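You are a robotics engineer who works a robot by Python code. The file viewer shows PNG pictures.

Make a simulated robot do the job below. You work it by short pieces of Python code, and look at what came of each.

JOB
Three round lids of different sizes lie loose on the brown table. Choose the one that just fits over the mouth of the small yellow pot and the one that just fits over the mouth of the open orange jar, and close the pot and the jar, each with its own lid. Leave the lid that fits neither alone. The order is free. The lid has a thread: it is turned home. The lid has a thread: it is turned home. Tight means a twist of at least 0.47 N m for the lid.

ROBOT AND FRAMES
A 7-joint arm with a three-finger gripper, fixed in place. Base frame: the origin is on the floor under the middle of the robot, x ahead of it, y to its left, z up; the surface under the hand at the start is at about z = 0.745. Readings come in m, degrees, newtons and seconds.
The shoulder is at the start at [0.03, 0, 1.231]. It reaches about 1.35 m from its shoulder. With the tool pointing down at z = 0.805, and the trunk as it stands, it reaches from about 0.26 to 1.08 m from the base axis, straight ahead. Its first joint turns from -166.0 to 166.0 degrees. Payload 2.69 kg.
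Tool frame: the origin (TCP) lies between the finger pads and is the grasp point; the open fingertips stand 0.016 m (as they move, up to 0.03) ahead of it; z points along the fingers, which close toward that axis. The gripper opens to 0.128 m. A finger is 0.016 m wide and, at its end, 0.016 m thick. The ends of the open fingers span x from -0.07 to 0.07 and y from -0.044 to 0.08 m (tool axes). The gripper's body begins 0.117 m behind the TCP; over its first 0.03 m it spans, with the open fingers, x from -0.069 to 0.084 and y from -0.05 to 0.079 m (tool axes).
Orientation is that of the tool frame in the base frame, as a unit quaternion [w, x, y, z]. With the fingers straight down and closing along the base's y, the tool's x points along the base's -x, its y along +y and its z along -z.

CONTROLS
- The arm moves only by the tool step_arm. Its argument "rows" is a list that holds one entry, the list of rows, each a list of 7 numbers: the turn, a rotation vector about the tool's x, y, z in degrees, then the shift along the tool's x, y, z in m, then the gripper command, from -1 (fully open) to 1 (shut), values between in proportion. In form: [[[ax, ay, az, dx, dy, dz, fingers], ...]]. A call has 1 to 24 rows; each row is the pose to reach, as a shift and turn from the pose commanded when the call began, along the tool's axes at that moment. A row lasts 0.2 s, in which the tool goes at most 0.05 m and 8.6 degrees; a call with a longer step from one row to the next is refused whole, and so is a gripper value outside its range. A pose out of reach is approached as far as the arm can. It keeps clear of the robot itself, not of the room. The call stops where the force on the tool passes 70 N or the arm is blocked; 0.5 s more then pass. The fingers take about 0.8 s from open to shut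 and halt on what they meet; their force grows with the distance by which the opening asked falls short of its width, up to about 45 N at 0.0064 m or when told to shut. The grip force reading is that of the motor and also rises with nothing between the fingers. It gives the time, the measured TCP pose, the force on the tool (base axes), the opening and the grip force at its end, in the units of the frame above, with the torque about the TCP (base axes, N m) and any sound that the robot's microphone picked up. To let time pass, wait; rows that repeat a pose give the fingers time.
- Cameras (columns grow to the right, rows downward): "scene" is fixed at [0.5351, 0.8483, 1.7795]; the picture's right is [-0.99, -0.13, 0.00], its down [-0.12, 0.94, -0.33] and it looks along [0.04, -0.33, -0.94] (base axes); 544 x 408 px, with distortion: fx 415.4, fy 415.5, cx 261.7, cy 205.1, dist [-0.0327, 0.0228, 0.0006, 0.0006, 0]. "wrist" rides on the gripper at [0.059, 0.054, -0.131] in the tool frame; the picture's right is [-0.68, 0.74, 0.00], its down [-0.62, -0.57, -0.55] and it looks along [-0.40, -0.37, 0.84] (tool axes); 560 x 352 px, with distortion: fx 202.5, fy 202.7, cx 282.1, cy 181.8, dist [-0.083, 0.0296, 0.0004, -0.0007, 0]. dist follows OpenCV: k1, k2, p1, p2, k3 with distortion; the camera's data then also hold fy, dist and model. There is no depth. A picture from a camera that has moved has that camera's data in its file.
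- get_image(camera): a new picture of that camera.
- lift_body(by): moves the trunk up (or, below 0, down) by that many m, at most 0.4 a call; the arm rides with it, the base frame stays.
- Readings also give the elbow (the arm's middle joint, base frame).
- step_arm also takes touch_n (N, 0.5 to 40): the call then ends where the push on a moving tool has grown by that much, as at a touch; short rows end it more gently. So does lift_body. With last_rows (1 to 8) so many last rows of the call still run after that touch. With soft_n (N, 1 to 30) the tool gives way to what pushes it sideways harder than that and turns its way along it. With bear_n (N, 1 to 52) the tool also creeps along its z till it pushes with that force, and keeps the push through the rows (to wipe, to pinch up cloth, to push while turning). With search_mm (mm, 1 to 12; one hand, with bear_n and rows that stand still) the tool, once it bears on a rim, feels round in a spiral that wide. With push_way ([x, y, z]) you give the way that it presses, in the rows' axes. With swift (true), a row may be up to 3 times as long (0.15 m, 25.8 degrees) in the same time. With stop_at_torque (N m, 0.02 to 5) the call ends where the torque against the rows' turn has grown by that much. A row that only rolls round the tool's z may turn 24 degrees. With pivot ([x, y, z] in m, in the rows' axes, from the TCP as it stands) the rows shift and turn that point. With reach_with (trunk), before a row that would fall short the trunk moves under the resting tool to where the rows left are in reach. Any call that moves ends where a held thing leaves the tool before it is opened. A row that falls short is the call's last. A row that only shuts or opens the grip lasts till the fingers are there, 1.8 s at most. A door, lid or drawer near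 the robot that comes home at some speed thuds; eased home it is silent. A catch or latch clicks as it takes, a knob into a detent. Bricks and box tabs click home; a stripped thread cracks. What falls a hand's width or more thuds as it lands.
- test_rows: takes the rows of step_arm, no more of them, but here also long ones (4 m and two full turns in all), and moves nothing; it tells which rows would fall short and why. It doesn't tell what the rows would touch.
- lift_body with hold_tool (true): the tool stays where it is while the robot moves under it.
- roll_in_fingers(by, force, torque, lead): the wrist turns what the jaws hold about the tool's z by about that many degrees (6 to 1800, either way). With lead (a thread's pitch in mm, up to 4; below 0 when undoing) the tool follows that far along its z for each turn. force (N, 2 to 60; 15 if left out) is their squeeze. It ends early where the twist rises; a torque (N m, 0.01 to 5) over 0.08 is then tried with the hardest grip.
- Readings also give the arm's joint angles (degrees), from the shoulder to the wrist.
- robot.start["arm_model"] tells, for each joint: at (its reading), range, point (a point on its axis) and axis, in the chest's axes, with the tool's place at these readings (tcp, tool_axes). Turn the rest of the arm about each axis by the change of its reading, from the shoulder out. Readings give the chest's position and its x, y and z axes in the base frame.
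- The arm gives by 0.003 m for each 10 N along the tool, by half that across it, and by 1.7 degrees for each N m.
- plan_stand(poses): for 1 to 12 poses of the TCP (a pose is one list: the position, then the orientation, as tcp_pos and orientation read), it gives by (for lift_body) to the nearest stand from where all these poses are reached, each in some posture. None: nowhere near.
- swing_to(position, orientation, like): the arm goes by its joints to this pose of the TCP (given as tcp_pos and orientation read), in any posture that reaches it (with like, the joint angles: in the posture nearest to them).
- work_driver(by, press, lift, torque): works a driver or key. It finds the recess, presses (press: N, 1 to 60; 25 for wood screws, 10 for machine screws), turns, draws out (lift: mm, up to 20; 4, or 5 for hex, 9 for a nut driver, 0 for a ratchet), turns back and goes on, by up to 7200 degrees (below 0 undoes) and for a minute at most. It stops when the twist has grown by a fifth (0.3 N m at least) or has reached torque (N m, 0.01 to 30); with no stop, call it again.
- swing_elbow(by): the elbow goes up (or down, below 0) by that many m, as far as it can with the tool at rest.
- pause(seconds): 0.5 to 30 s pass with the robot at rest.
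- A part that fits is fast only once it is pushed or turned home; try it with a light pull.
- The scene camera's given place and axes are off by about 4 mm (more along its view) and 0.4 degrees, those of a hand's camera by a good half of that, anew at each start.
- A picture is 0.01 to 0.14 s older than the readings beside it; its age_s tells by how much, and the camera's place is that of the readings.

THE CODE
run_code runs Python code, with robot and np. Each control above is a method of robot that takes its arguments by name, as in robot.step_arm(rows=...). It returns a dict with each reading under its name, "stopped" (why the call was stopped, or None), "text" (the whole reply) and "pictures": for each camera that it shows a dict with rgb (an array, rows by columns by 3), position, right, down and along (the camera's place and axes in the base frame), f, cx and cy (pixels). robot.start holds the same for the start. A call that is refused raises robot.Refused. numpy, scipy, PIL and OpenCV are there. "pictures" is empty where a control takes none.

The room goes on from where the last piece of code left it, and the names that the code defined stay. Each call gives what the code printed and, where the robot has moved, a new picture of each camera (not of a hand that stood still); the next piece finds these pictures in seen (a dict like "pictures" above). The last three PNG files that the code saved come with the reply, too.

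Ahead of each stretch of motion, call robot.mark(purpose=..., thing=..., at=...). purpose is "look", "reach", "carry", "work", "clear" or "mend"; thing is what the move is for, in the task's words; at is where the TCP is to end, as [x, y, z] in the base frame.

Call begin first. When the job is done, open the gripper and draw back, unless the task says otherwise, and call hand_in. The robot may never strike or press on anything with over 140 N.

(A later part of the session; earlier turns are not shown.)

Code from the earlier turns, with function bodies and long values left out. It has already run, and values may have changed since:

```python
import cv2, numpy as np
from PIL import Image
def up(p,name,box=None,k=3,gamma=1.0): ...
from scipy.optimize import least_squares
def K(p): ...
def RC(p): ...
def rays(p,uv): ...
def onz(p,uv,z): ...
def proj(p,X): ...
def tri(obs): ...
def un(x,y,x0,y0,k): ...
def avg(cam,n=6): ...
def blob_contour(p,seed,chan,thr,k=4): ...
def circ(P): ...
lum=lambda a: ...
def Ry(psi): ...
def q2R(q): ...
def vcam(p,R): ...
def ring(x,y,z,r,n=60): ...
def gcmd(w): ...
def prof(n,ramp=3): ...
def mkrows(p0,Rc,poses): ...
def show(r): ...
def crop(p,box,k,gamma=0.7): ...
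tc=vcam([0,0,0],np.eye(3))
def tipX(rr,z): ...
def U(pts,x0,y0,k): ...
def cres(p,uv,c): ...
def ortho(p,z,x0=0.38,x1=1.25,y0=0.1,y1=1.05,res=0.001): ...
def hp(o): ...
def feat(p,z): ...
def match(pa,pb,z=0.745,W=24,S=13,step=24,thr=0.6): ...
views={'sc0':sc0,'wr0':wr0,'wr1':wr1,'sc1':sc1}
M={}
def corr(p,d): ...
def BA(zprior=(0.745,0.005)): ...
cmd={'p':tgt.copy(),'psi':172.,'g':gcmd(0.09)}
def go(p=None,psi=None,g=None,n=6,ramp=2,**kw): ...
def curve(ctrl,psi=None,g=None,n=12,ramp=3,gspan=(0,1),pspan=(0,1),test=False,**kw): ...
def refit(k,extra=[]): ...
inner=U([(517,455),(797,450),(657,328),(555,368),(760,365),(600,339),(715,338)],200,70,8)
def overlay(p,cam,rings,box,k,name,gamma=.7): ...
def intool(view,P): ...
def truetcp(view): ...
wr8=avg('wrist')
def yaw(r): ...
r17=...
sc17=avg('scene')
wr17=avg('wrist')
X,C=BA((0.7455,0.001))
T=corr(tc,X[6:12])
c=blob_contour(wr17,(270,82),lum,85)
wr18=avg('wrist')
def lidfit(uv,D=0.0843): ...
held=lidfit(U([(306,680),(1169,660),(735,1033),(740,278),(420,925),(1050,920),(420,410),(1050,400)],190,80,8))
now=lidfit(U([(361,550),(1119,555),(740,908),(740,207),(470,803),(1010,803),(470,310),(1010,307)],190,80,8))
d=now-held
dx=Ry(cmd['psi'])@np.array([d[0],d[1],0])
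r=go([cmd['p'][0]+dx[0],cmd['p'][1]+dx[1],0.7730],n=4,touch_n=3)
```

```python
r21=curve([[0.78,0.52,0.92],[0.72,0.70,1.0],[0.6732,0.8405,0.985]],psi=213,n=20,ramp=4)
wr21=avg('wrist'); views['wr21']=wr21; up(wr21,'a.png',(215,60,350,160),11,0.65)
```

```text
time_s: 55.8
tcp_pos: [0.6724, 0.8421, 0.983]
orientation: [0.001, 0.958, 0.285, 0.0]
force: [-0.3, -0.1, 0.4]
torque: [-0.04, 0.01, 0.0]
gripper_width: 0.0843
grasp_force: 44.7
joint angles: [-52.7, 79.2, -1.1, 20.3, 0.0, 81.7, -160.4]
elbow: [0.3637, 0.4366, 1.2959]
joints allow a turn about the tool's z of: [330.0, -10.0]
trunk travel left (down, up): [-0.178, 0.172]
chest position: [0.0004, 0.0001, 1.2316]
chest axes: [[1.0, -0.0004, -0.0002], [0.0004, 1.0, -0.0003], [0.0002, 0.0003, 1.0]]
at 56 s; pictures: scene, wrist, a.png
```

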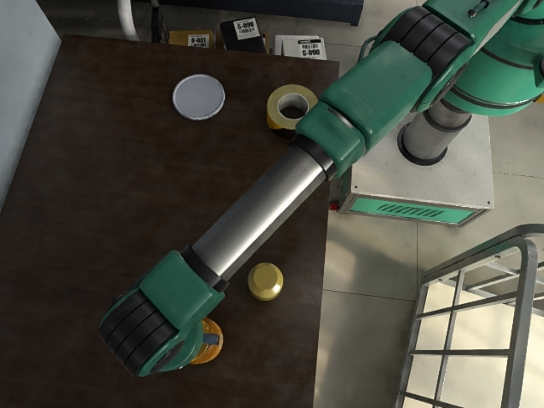

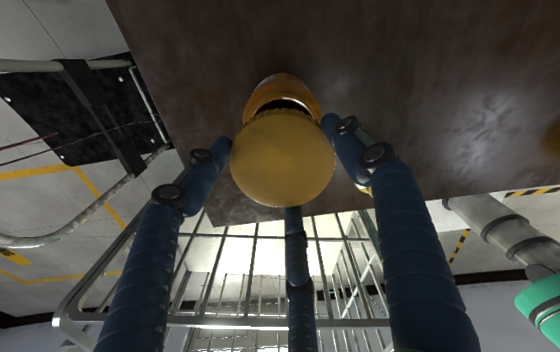

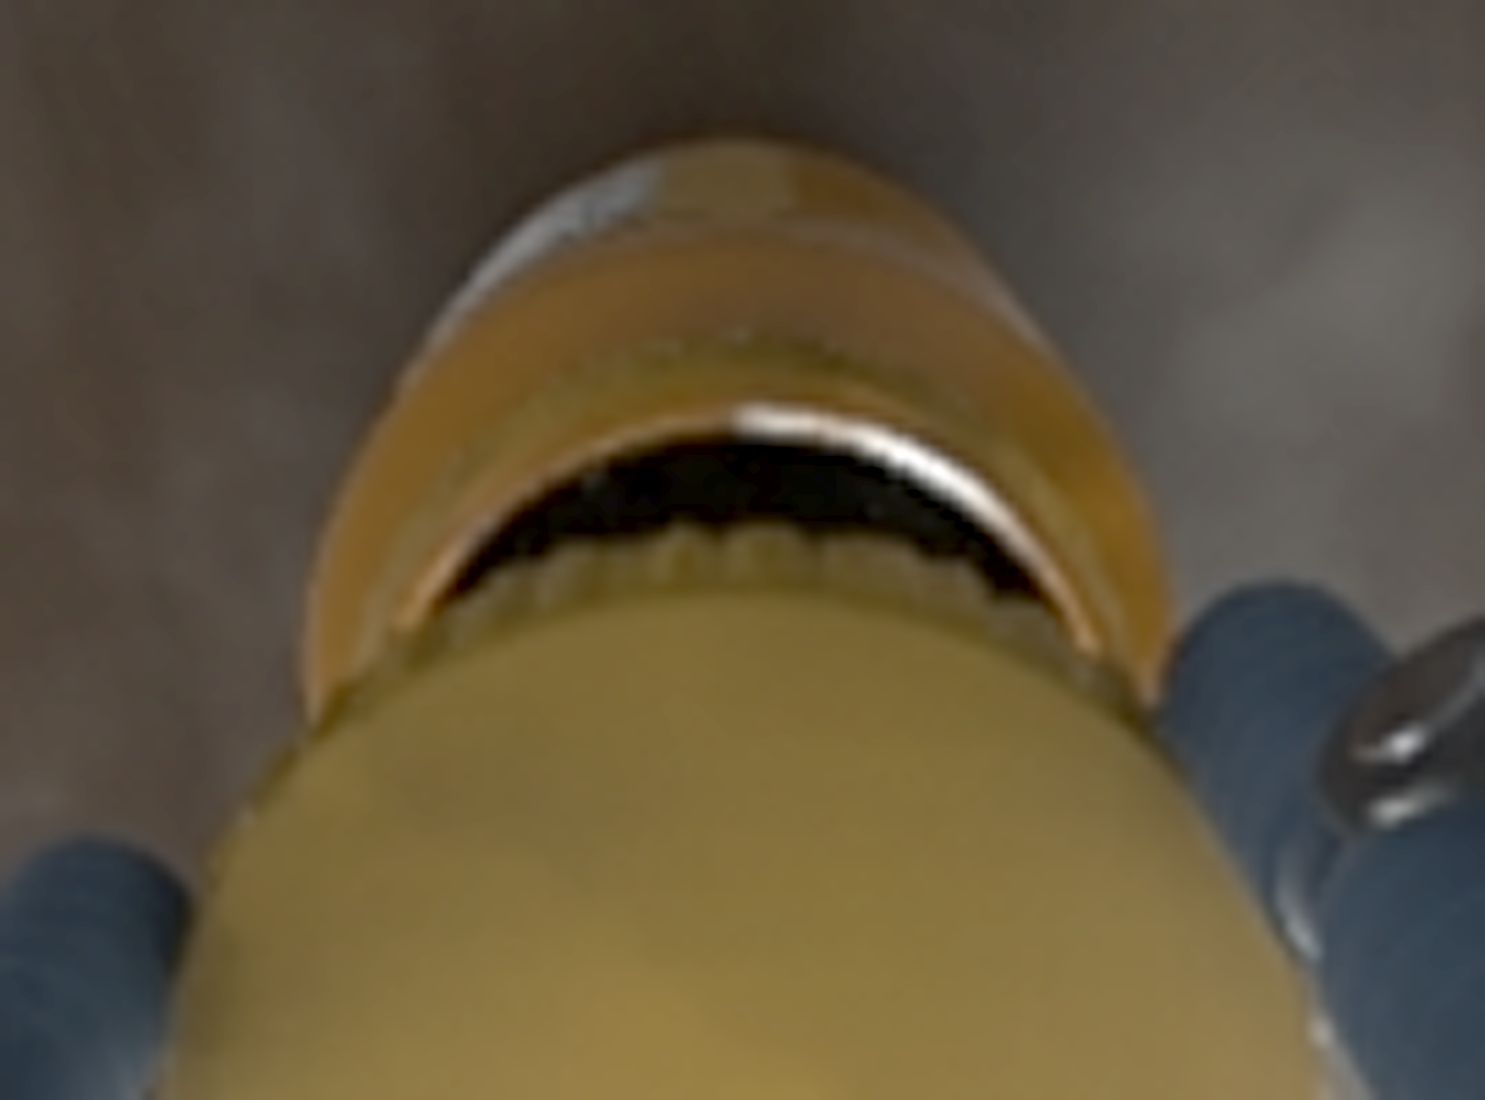

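```python
views['wr8']=wr8
for a,b in [('wr21','sc0'),('wr21','wr1'),('wr21','wr4'),('wr21','wr17'),('wr8','sc0'),('wr8','wr4'),('wr8','wr21')]:
    m=match(views[a],views[b],thr=0.7)
    if len(m)>4: M[a,b]=m; print(a,b,len(m),np.median(m[:,4:],0),m[:,4:].std(0))
X,C=BA((0.7455,0.001)); T=corr(tc,X[6:12]); print(truetcp('wr21'))
jar=refit('jar')
in21=U([(440,605),(520,515),(630,452),(750,436),(870,462),(980,535),(1045,605)],215,60,11)
in4=U([(385,5),(520,118),(650,265),(740,415),(783,580),(765,710),(700,775),(600,805),(450,790),(240,675),(60,540)],0,0,8)
sh21=U([(302,660),(1174,630),(325,555),(1148,525),(310,715),(360,470),(1110,450)],215,60,11)
f=least_squares(lambda c:np.concatenate([cres(C[v],u,c) for v,u in [('wr21',in21),('wr4',in4)]]),[.673,.84,.893,.075],diff_step=1e-4); jin=f.x; print(f.x,f.fun.round(1),intool('wr21',f.x[:3]))
for z in (0.858,0.862,0.866): c=circ(onz(C['wr21'],sh21,z)); print(z,c,intool('wr21',[*c[:2],z]))
overlay(wr8,C['wr8'],[ring(*jin[:3],jin[3]/2),ring(*jin[:2],0.7457,.0495),ring(*jin[:2],0.862,.05)],(380,120,560,290),7,'a.png')
overlay(wr21,C['wr21'],[ring(*jin[:3],jin[3]/2),ring(*jin[:2],0.7457,.0495),ring(*jin[:2],0.862,.05)],(215,60,350,215),9,'b.png')
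print('pot neck in tool at wr6',intool('wr6',[*circ(onz(C['wr4'],inner,0.8425))[:2],0.8425]))
```

```text
wr21 sc0 47 [0.899  5.2967 5.69  ] [0.0456 1.216  0.5861]
wr21 wr1 21 [0.8798 1.4577 2.1065] [0.0618 0.2366 0.4428]
wr21 wr17 11 [ 0.8744  1.619  -0.4702] [0.0377 0.3868 0.3297]
wr8 sc0 84 [0.7902 7.8631 9.2406] [0.0799 1.991  2.2721]
wr8 wr4 18 [0.8484 0.4071 1.7535] [0.061  0.4919 0.3588]
scene [-0.2407 -0.3081 -0.1952  1.1368 -0.2083  3.9746] [0.0432 0.0565 0.081  1.0038 0.8738 1.553 ]
wrist [ 0.1047 -0.3553  0.1873  0.539  -0.3816  1.8204] [0.0415 0.0612 0.0735 0.2045 0.601  0.8955]
table 745.6935104315053 0.9767041259360421
tips [0.1281, 0.0899, 0.0747] [ 9.6621 19.9661 21.8455 -0.206 ] rms 0.6250299252807665 0.2384529694219803
[[-0.0367  0.0543 -0.0953 -0.1965 -0.0377  0.4296]
 [ 0.0009 -0.0165  0.0055  0.9311 -0.5783  0.405 ]
 [ 0.0256  0.0246  0.0522 -1.0091  1.3818  0.0298]
 [-0.0978  0.0555 -0.0414 -0.1493 -0.6527 -0.1627]
 [-0.0681  0.1075  0.0008 -0.788  -0.1695 -0.4559]
 [ 0.0341  0.1364  0.0229 -0.2364  0.6163 -0.0581]
 [ 0.0498 -0.161   0.0575 -0.1987 -1.2879  0.3408]
 [ 0.0086  0.0181 -0.0255 -0.1009  0.3422 -0.0831]
 [ 0.0847  0.0058  0.0248  0.113   0.0835  0.1334]
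 [-0.0021  0.0594  0.0451 -1.8497  0.2604 -0.7375]]
(array([0.6731, 0.8392, 0.9838]), array([[ 0.84  ,  0.5426, -0.001 ],
       [ 0.5426, -0.84  , -0.0039],
       [-0.0029,  0.0027, -1.    ]]))
jar [0.6733 0.8396 0.893  0.0795] [ 0.4  0.5  0.3  0.2  0.1 -0.1  0.1  0.1 -0.5 -0.7 -0.8 -0.3]
[0.6734 0.8388 0.8938 0.0731] [-0.3 -0.2  0.2  0.1 -0.3 -0.9 -0.5  0.5  0.6  0.4  0.3 -0.2  0.1 -0.6 -0.4  0.9  0.   0.4] [0.0003 0.0002 0.09  ]
0.858 [0.6716 0.8392 0.101  0.0002] [-0.0009 -0.0012  0.1258]
0.862 [0.6729 0.839  0.0994 0.0002] [ 0.0001 -0.0003  0.1218]
0.866 [0.6741 0.8389 0.0978 0.0002] [0.001  0.0006 0.1178]
pot neck in tool at wr6 [ 0.0009 -0.0009  0.0317]
at 56 s; pictures: a.png, b.png
```

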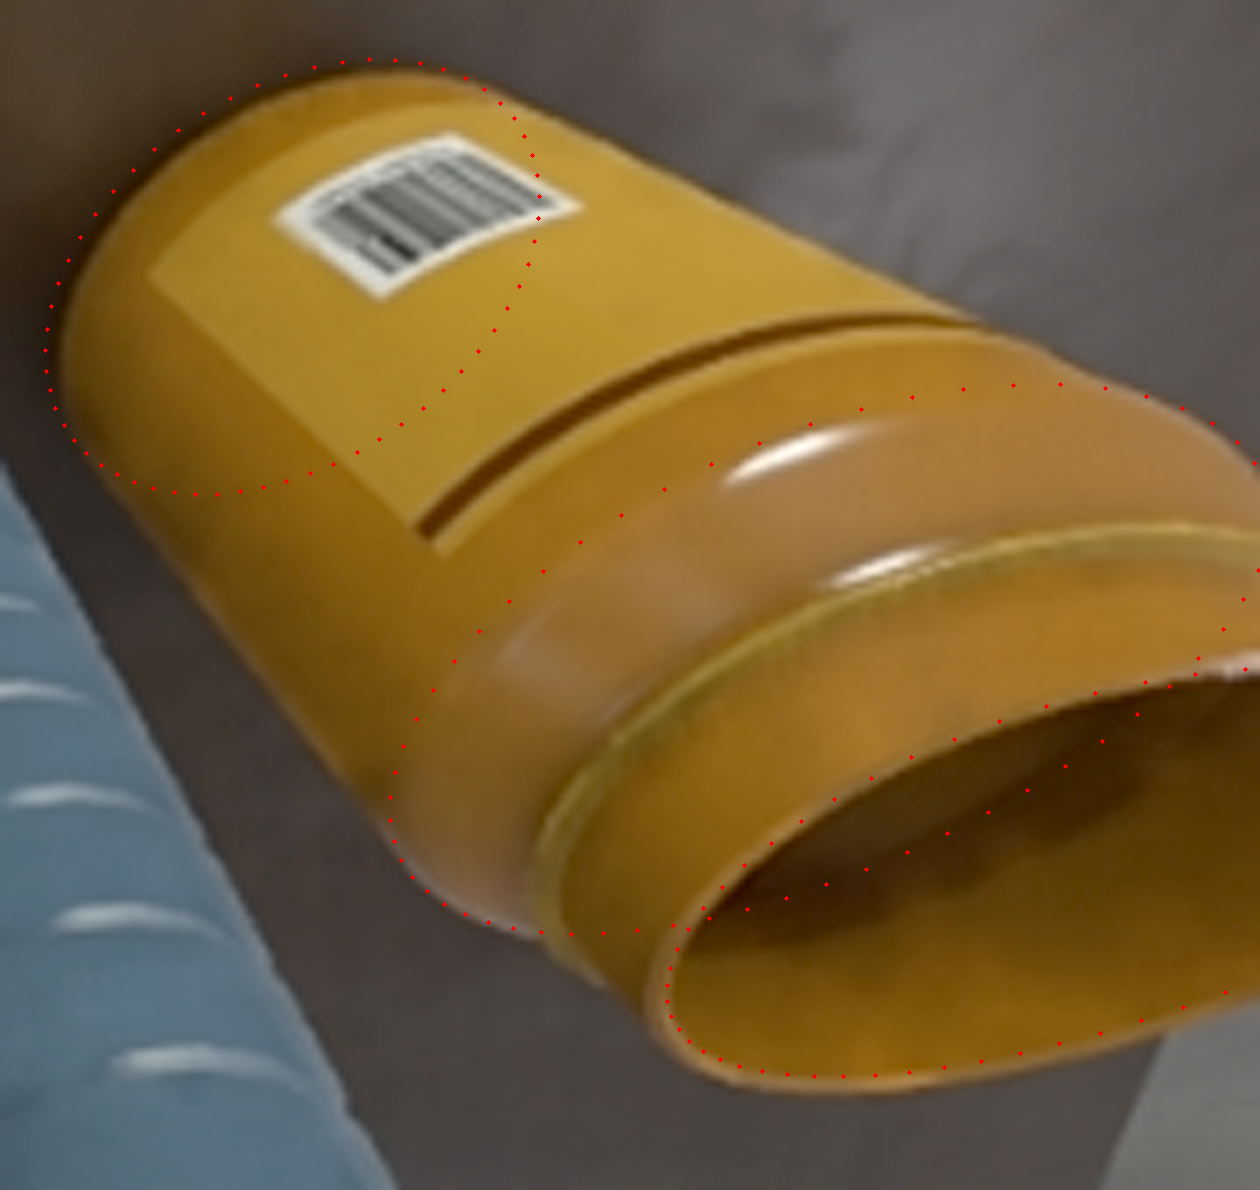

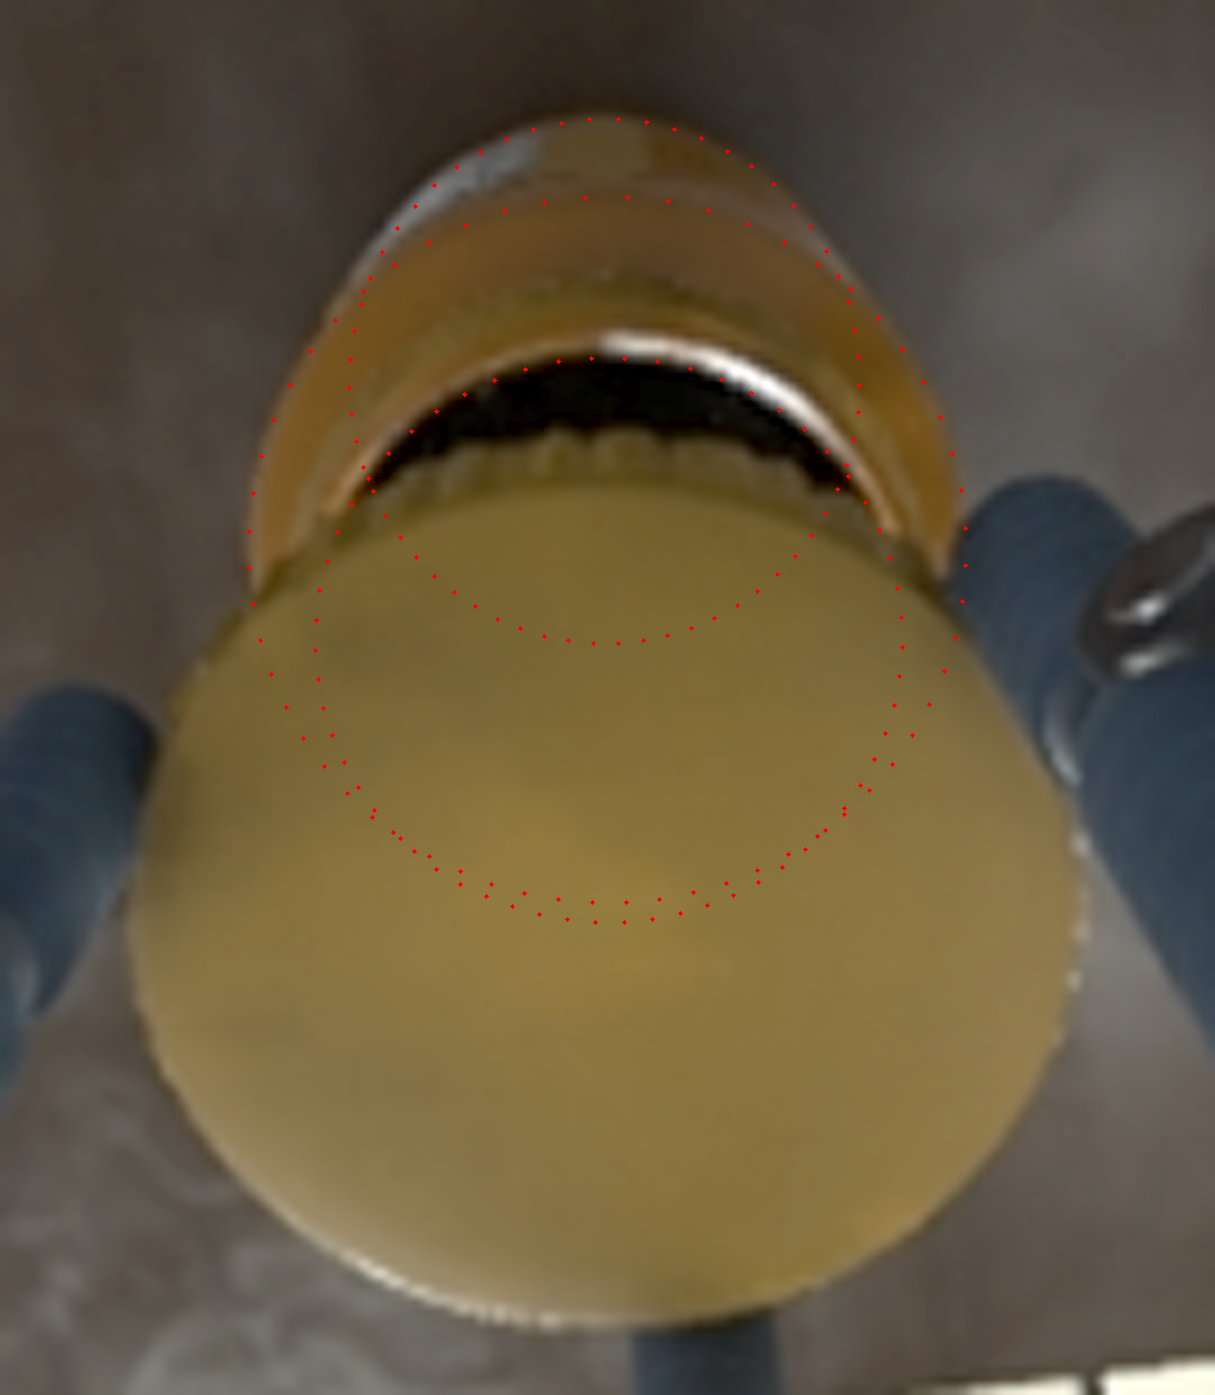

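```python
r22=go(cmd['p']+[0,0,-0.058],n=5)
wr22=avg('wrist'); views['wr22']=wr22
for a,b in [('wr22','sc0'),('wr22','wr21'),('wr22','wr1')]:
    m=match(views[a],views[b],thr=0.7)
    if len(m)>4: M[a,b]=m; print(a,b,len(m),np.median(m[:,4:],0),m[:,4:].std(0))
X,C=BA((0.7455,0.001)); T=corr(tc,X[6:12]); print(truetcp('wr22'))
f=least_squares(lambda c:np.concatenate([cres(C[v],u,c) for v,u in [('wr21',in21),('wr4',in4)]]),[.673,.84,.893,.075],diff_step=1e-4); jin=f.x; print(f.x,intool('wr22',f.x[:3]))
print(lidfit(U([(126,930),(1088,920),(605,1332),(605,483),(255,1210),(955,1213),(260,625),(950,612)],215,60,9)))
overlay(wr22,C['wr22'],[ring(*jin[:2],0.7457,.0495),ring(*jin[:2],0.862,.05)],(215,65,350,215),9,'a.png')
```

```text
time_s: 57.2
tcp_pos: [0.6726, 0.8413, 0.9272]
orientation: [0.001, 0.959, 0.284, 0.0]
force: [-0.1, 1.2, 0.6]
torque: [0.0, 0.01, 0.02]
gripper_width: 0.0843
grasp_force: 44.7
joint angles: [-52.6, 81.7, -0.1, 20.1, 0.0, 78.4, -160.4]
elbow: [0.3652, 0.4401, 1.2658]
joints allow a turn about the tool's z of: [330.0, -10.0]
trunk travel left (down, up): [-0.178, 0.172]
chest position: [0.0003, -0.0001, 1.2316]
chest axes: [[1.0, -0.0004, -0.0001], [0.0004, 1.0, -0.0002], [0.0001, 0.0002, 1.0]]
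wr22 sc0 40 [0.8776 5.8066 6.9001] [0.0487 1.2173 0.9259]
wr22 wr21 56 [0.9353 0.7837 1.1697] [0.0527 0.4028 0.2329]
wr22 wr1 20 [0.8333 2.0618 3.136 ] [0.0641 0.358  0.7292]
scene [-0.2447 -0.3025 -0.1851  1.2083 -0.2192  4.5806] [0.0425 0.0546 0.0732 0.9646 0.8611 1.5198]
wrist [ 0.1103 -0.3556  0.1942  0.5444 -0.4479  1.939 ] [0.0401 0.0566 0.0682 0.2002 0.6077 0.8947]
table 745.7145394995913 0.9833965314356194
tips [0.1281, 0.0899, 0.0747] [ 9.7505 20.0473 21.9248 -0.2222] rms 0.6090031373487647 0.23094713504229203
[[-0.0406  0.0513 -0.0922 -0.2088 -0.0483  0.484 ]
 [-0.0057 -0.0211  0.0071  1.0458 -0.5521  0.4326]
 [ 0.0203  0.0194  0.054  -0.9036  1.473   0.0207]
 [-0.1042  0.039  -0.0432 -0.0866 -0.704  -0.1585]
 [-0.0767  0.0932  0.0007 -0.6983 -0.1899 -0.4855]
 [ 0.0297  0.1171  0.0213 -0.1776  0.5787 -0.0912]
 [ 0.0436 -0.1672  0.0606 -0.1726 -1.2388  0.2909]
 [ 0.0029  0.0117 -0.0235 -0.0569  0.3346 -0.0682]
 [ 0.082  -0.018   0.0308  0.2407  0.0936  0.2377]
 [-0.0054  0.0559  0.0483 -2.012   0.3756 -0.6742]
 [ 0.0458  0.0802 -0.0095 -0.328  -0.029  -0.0522]]
(array([0.6729, 0.8385, 0.9266]), array([[ 0.84  ,  0.5426, -0.0004],
       [ 0.5426, -0.84  , -0.0038],
       [-0.0024,  0.003 , -1.    ]]))
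[0.6733 0.8386 0.8937 0.0731] [0.0004 0.     0.0329]
[0.0006 0.0004 0.0109]
at 57 s; pictures: scene, wrist, a.png
```

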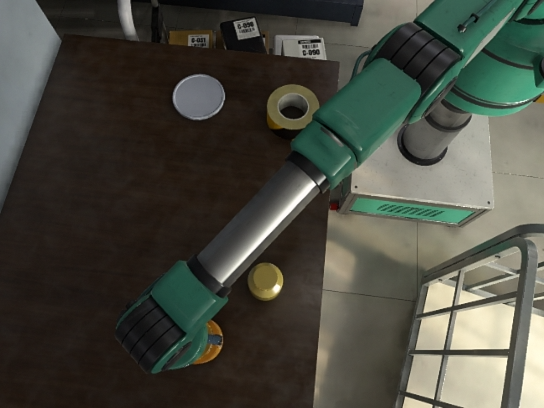

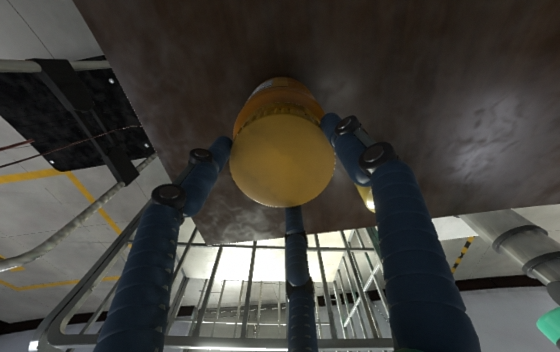

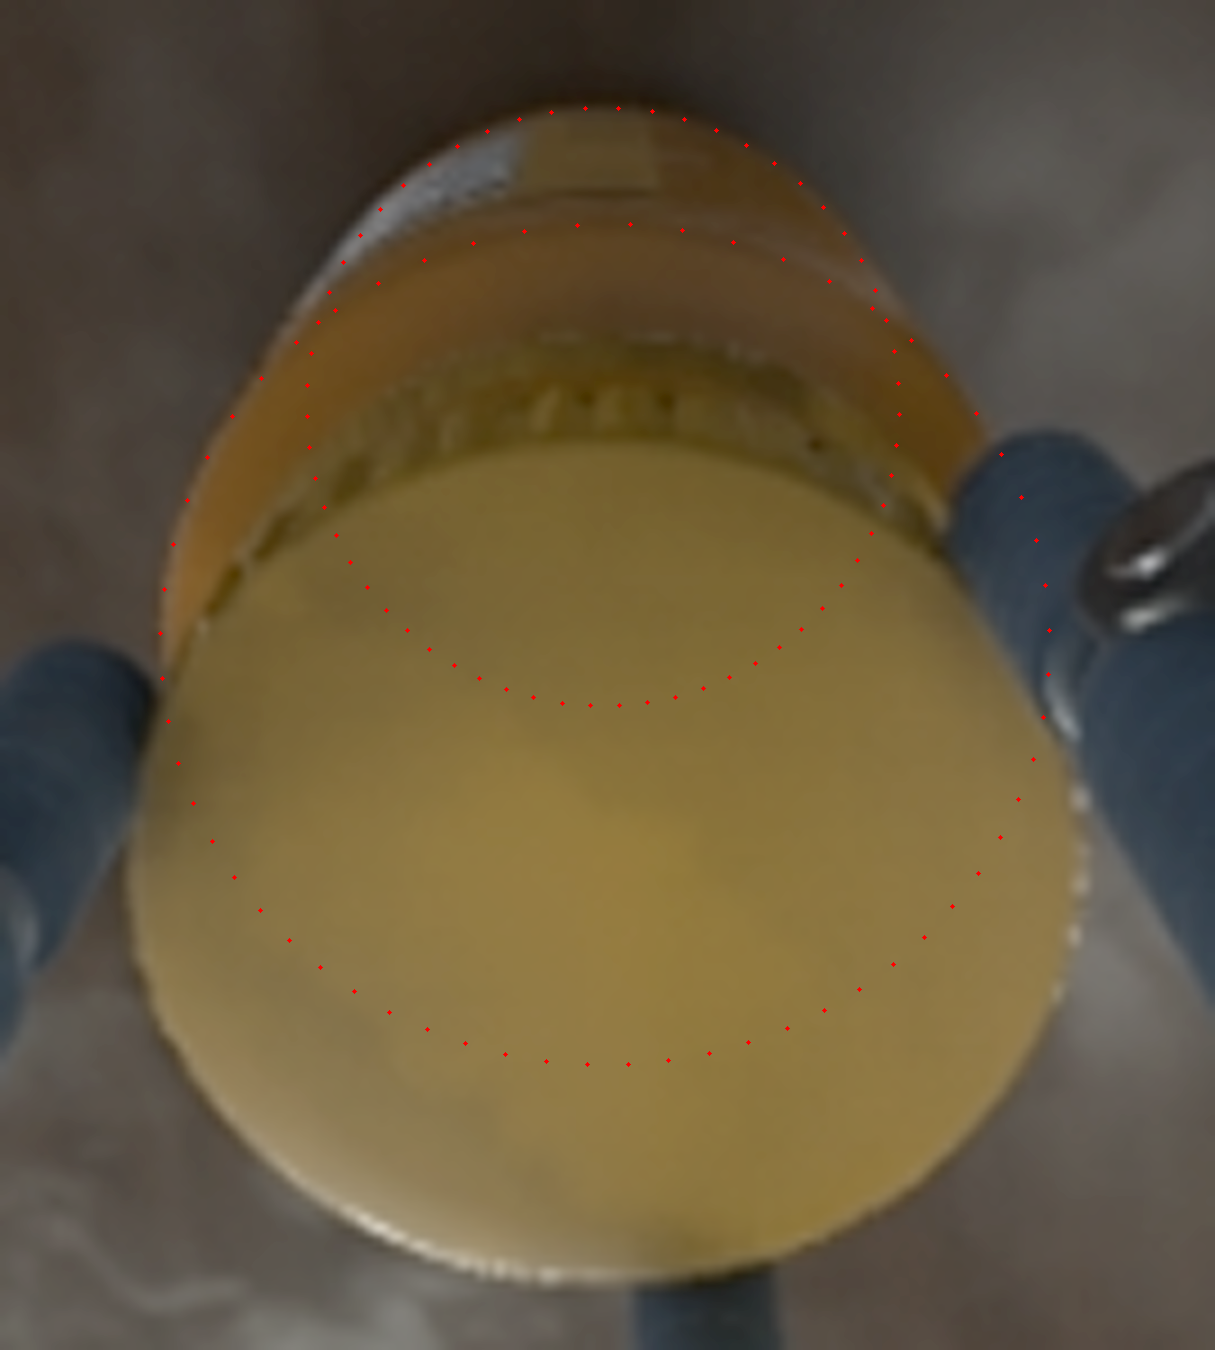

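```python
rows=[[0,0,0,0.0001,-0.0002,float(d),1] for d in np.arange(0.002,0.0245,0.002)]
r23=robot.step_arm(rows=[rows],touch_n=7); show(r23)
wr23=avg('wrist'); up(wr23,'a.png',(215,65,350,215),8,0.65)
```

```text
time_s: 59.8
tcp_pos: [0.6726, 0.8422, 0.9136]
orientation: [0.001, 0.959, 0.284, 0.0]
force: [-0.1, 0.0, 0.9]
torque: [-0.02, -0.04, 0.01]
gripper_width: 0.0843
grasp_force: 44.7
joint angles: [-52.7, 83.1, -0.5, 19.4, -0.1, 78.1, -160.3]
elbow: [0.3649, 0.4389, 1.2533]
joints allow a turn about the tool's z of: [330.0, -10.0]
trunk travel left (down, up): [-0.178, 0.172]
chest position: [0.0003, -0.0001, 1.2316]
chest axes: [[1.0, -0.0004, -0.0001], [0.0004, 1.0, -0.0001], [0.0001, 0.0001, 1.0]]
stopped in row 11: the force on the tool changed by as much as was asked; the commanded pose now lies on the row's line, as far along as the tool got
at 60 s; pictures: scene, wrist, a.png
```

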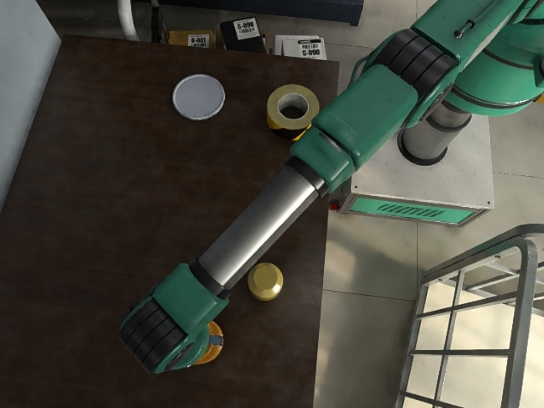

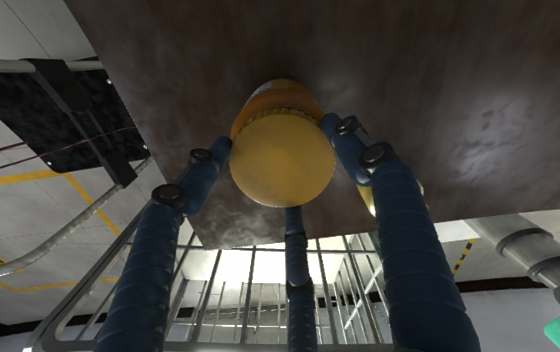

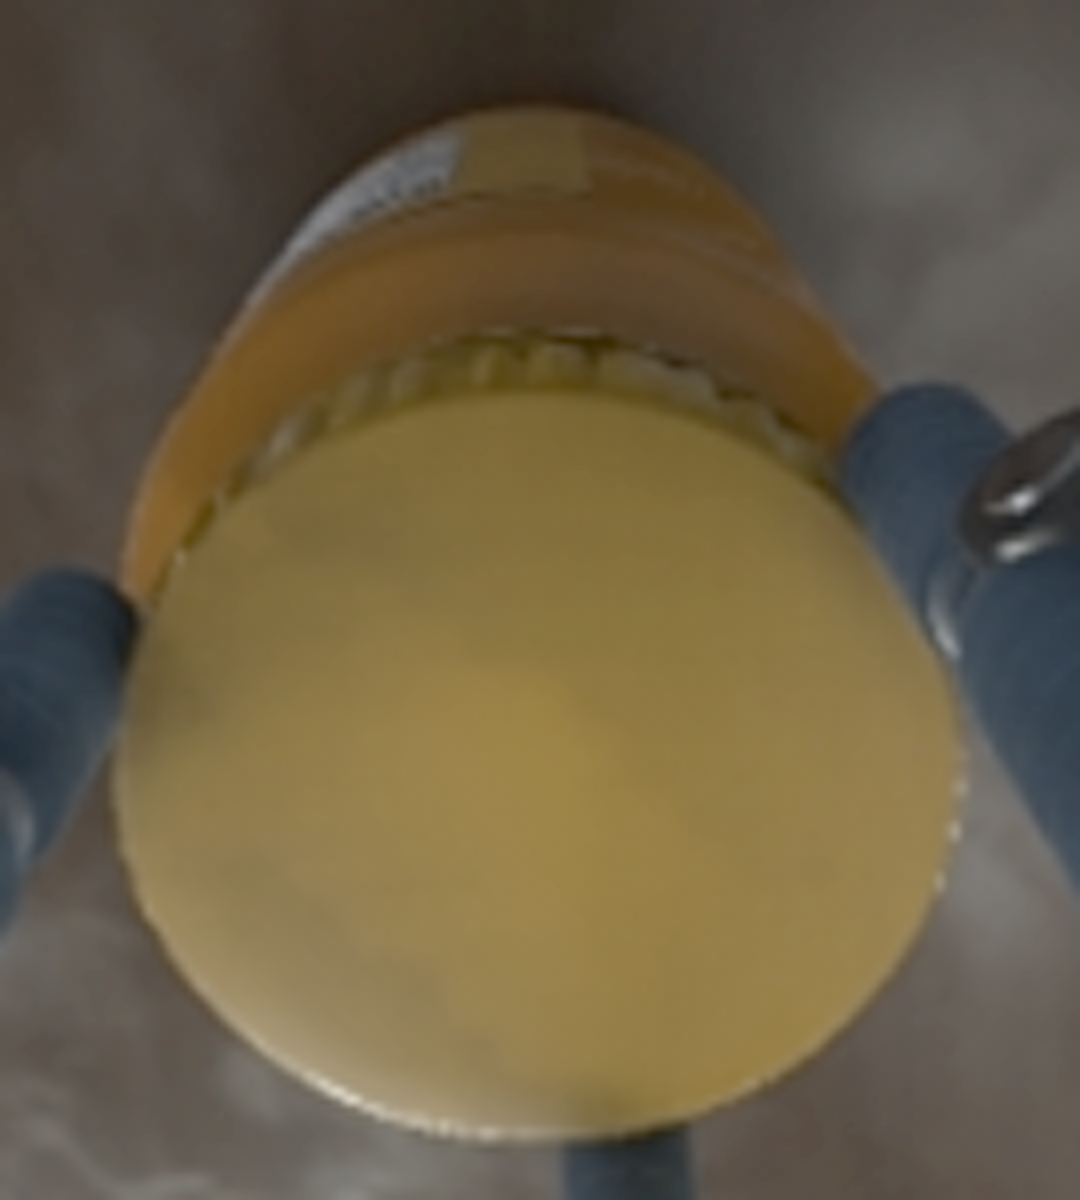

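```python
robot.mark(purpose='work',thing='screw the middle lid onto the orange jar',at=[0.6727,0.842,0.909])
st=np.array([3,8,14]+[19]*10+[16,13]+[10.5]*7+[7,3.5]); print(len(st),st.sum())
rows=[[0,0,float(a),0,0,0,1] for a in np.cumsum(st)]
r24=robot.step_arm(rows=[rows],bear_n=18,stop_at_torque=0.25); show(r24)
wr24=avg('wrist'); up(wr24,'a.png',(215,65,350,215),8,0.65)
```

```text
24 328.0
time_s: 66.3
tcp_pos: [0.6738, 0.8443, 0.9091]
orientation: [0.002, 0.843, 0.538, 0.003]
force: [-1.7, -1.6, 17.2]
torque: [0.12, 0.0, 0.17]
gripper_width: 0.0843
grasp_force: 45.4
joint angles: [-52.7, 84.4, -2.3, 20.0, -0.1, 77.7, 167.5]
elbow: [0.3687, 0.4363, 1.25]
joints allow a turn about the tool's z of: [0.0, -340.0]
trunk travel left (down, up): [-0.178, 0.172]
chest position: [-0.0013, -0.0002, 1.2301]
chest axes: [[1.0, -0.0004, 0.0006], [0.0004, 1.0, 0.0006], [-0.0006, -0.0006, 1.0]]
at 66 s; pictures: scene, wrist, a.png
```

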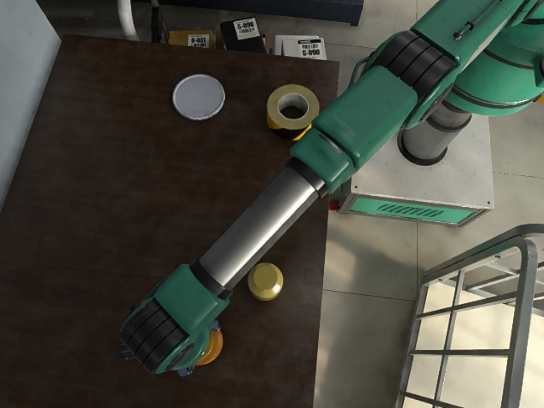

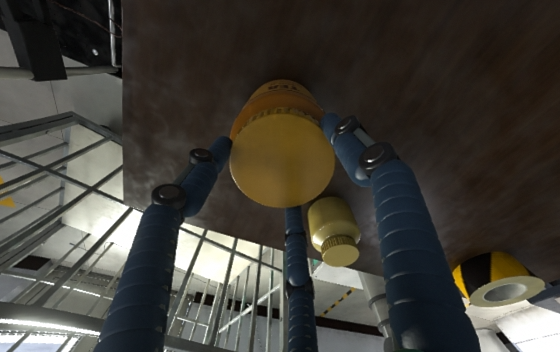

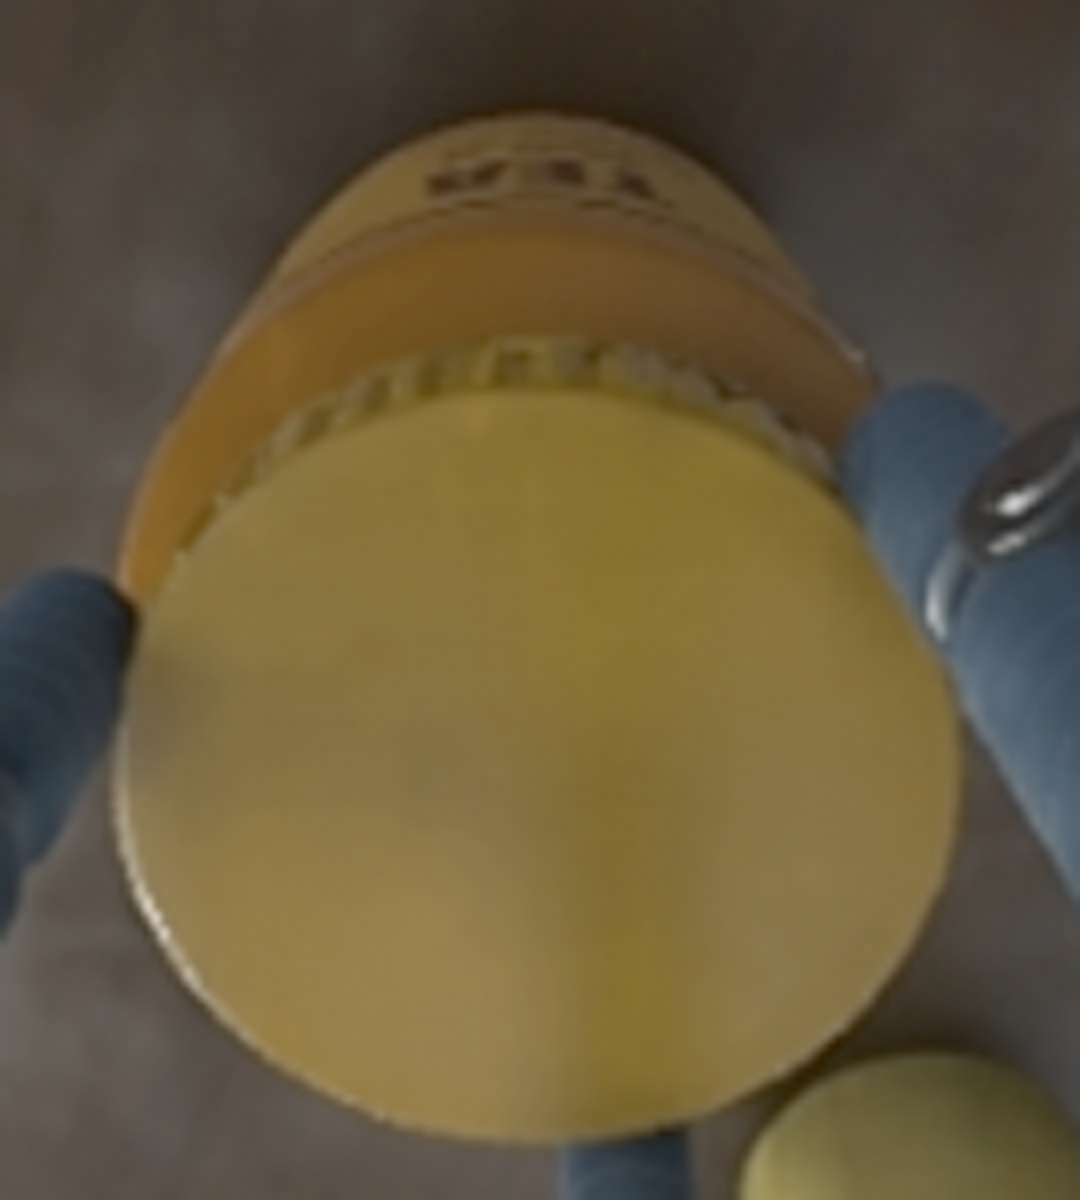

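```python
def unwrap(p,cam,cx,cy,r=0.0497):
    az=np.radians(np.arange(-180,180,0.25)); zz=np.arange(0.865,0.745,-0.0008); A,Z=np.meshgrid(az,zz)
    P=np.c_[cx+r*np.cos(A.ravel()),cy+r*np.sin(A.ravel()),Z.ravel()]
    uv=proj(cam,P).astype(np.float32); im=cv2.remap(p['rgb'],uv[:,0].reshape(A.shape),uv[:,1].reshape(A.shape),cv2.INTER_CUBIC)
    vis=((cam['position'][:2]-P[:,:2])*np.c_[np.cos(A.ravel()),np.sin(A.ravel())]).sum(1)>0
    im=(255*(im/255.)**.6).astype(np.uint8)*vis.reshape(A.shape)[...,None].astype(np.uint8)
    for a in range(-180,180,30): cv2.putText(im,'|%d'%a,((a+180)*4,12),0,.45,(255,255,255))
    return im
sc24=avg('scene')
L=[unwrap(views[v],C[v],*jin[:2]) for v in ('wr1','wr4','wr8','sc0','wr22')]
L.append(unwrap(wr24,corr(wr24,X[6:12]),0.6741,0.8425)); L.append(unwrap(sc24,C['sc0'],0.6741,0.8415))
Image.fromarray(np.vstack(L)).save('a.png')
```

```text
at 66 s; pictures: a.png
```

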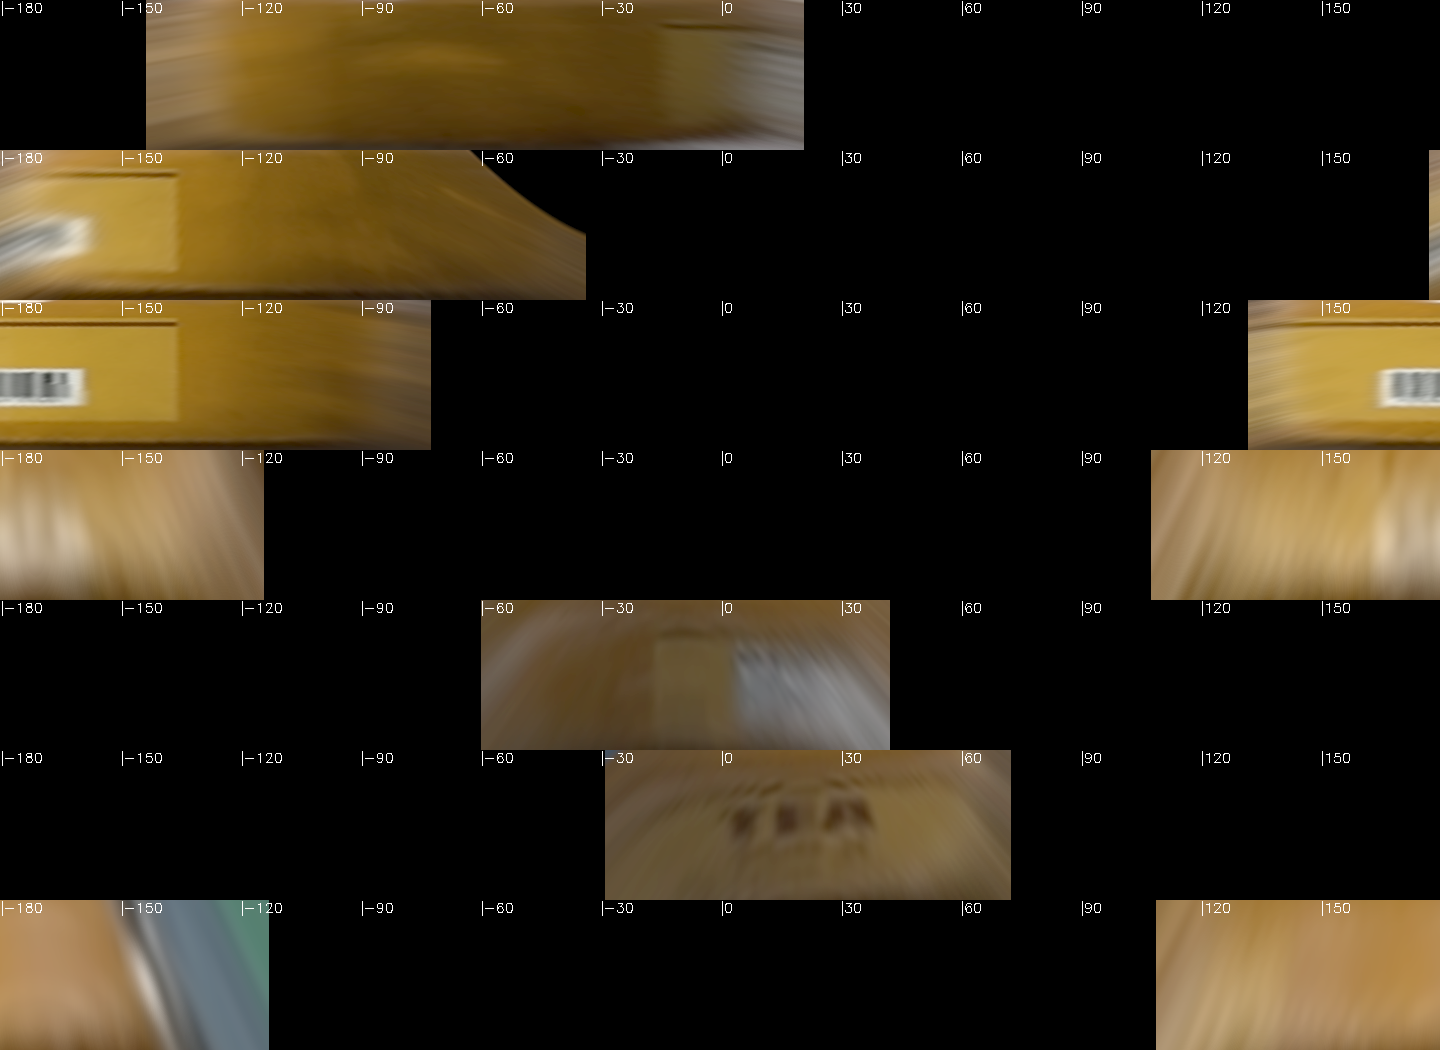

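```python
robot.mark(purpose='mend',thing='turn the orange jar back as it stood',at=[0.6738,0.8443,0.909])
r25=robot.step_arm(rows=[[[0,0,-0.15,0,0,-0.0045,1],[0,0,-0.3,0,0,-0.0085,1]]]); show(r25)
if r25['force'][2]<5:
    rows=[[0,0,float(-a),0,0,0,1] for a in 96*prof(8,2)]
    r26=robot.step_arm(rows=[rows],bear_n=1); show(r26)
    wr26=avg('wrist'); sc26=avg('scene')
    Image.fromarray(np.vstack([L[4],unwrap(wr26,corr(wr26,X[6:12]),r26['tcp_pos'][0],r26['tcp_pos'][1]-0.002),L[3],unwrap(sc26,C['sc0'],0.6741,0.8415)])).save('b.png')
    up(wr26,'a.png',(215,65,350,215),8,0.65)
```

```text
time_s: 66.8
tcp_pos: [0.6732, 0.8424, 0.9103]
orientation: [-0.003, 0.842, 0.539, 0.006]
force: [-1.3, 1.4, 6.1]
torque: [0.12, -0.04, 0.01]
gripper_width: 0.084
grasp_force: 44.0
joint angles: [-52.6, 82.1, -0.7, 22.1, 0.0, 75.8, 167.4]
elbow: [0.3643, 0.4398, 1.2653]
joints allow a turn about the tool's z of: [0.0, -340.0]
trunk travel left (down, up): [-0.178, 0.172]
chest position: [-0.0009, 0.0002, 1.2301]
chest axes: [[1.0, -0.0004, 0.0002], [0.0004, 1.0, 0.0002], [-0.0002, -0.0002, 1.0]]
at 67 s; pictures: scene, wrist
```

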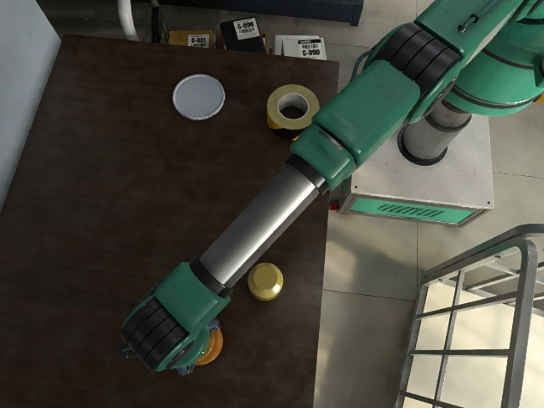

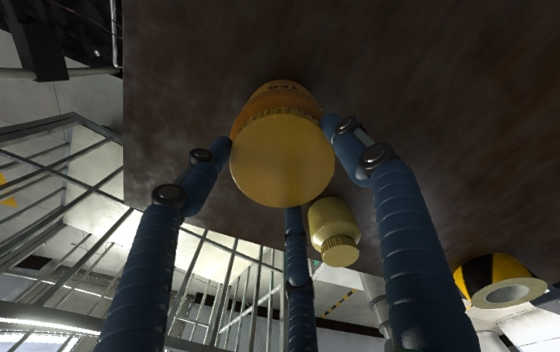

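```python
rows=[[0,0,-0.1,0,0,-0.002,1],[0,0,-0.3,0,0,-0.0025,1]]+[[0,0,float(-a),0,0,-0.0025,1] for a in 96*prof(9,3)]
r26=robot.step_arm(rows=[rows],bear_n=1); show(r26)
wr26=avg('wrist'); sc26=avg('scene')
Image.fromarray(np.vstack([L[4],unwrap(wr26,corr(wr26,X[6:12]),r26['tcp_pos'][0],r26['tcp_pos'][1]-0.002),L[3],unwrap(sc26,C['sc0'],0.6741,0.8415)])).save('b.png')
up(wr26,'a.png',(215,65,350,215),8,0.65)
```

```text
time_s: 69.5
tcp_pos: [0.6733, 0.841, 0.9108]
orientation: [0.002, 0.159, 0.987, 0.0]
force: [0.7, 0.8, 2.2]
torque: [0.01, -0.05, -0.02]
gripper_width: 0.084
grasp_force: 44.3
joint angles: [-52.7, 82.7, -1.4, 21.7, -0.2, 76.7, 71.2]
elbow: [0.3651, 0.4412, 1.2619]
joints allow a turn about the tool's z of: [100.0, -240.0]
trunk travel left (down, up): [-0.178, 0.172]
chest position: [-0.0001, 0.0005, 1.2317]
chest axes: [[1.0, -0.0004, 0.0], [0.0004, 1.0, -0.0002], [0.0, 0.0002, 1.0]]
at 70 s; pictures: scene, wrist, b.png, a.png
```

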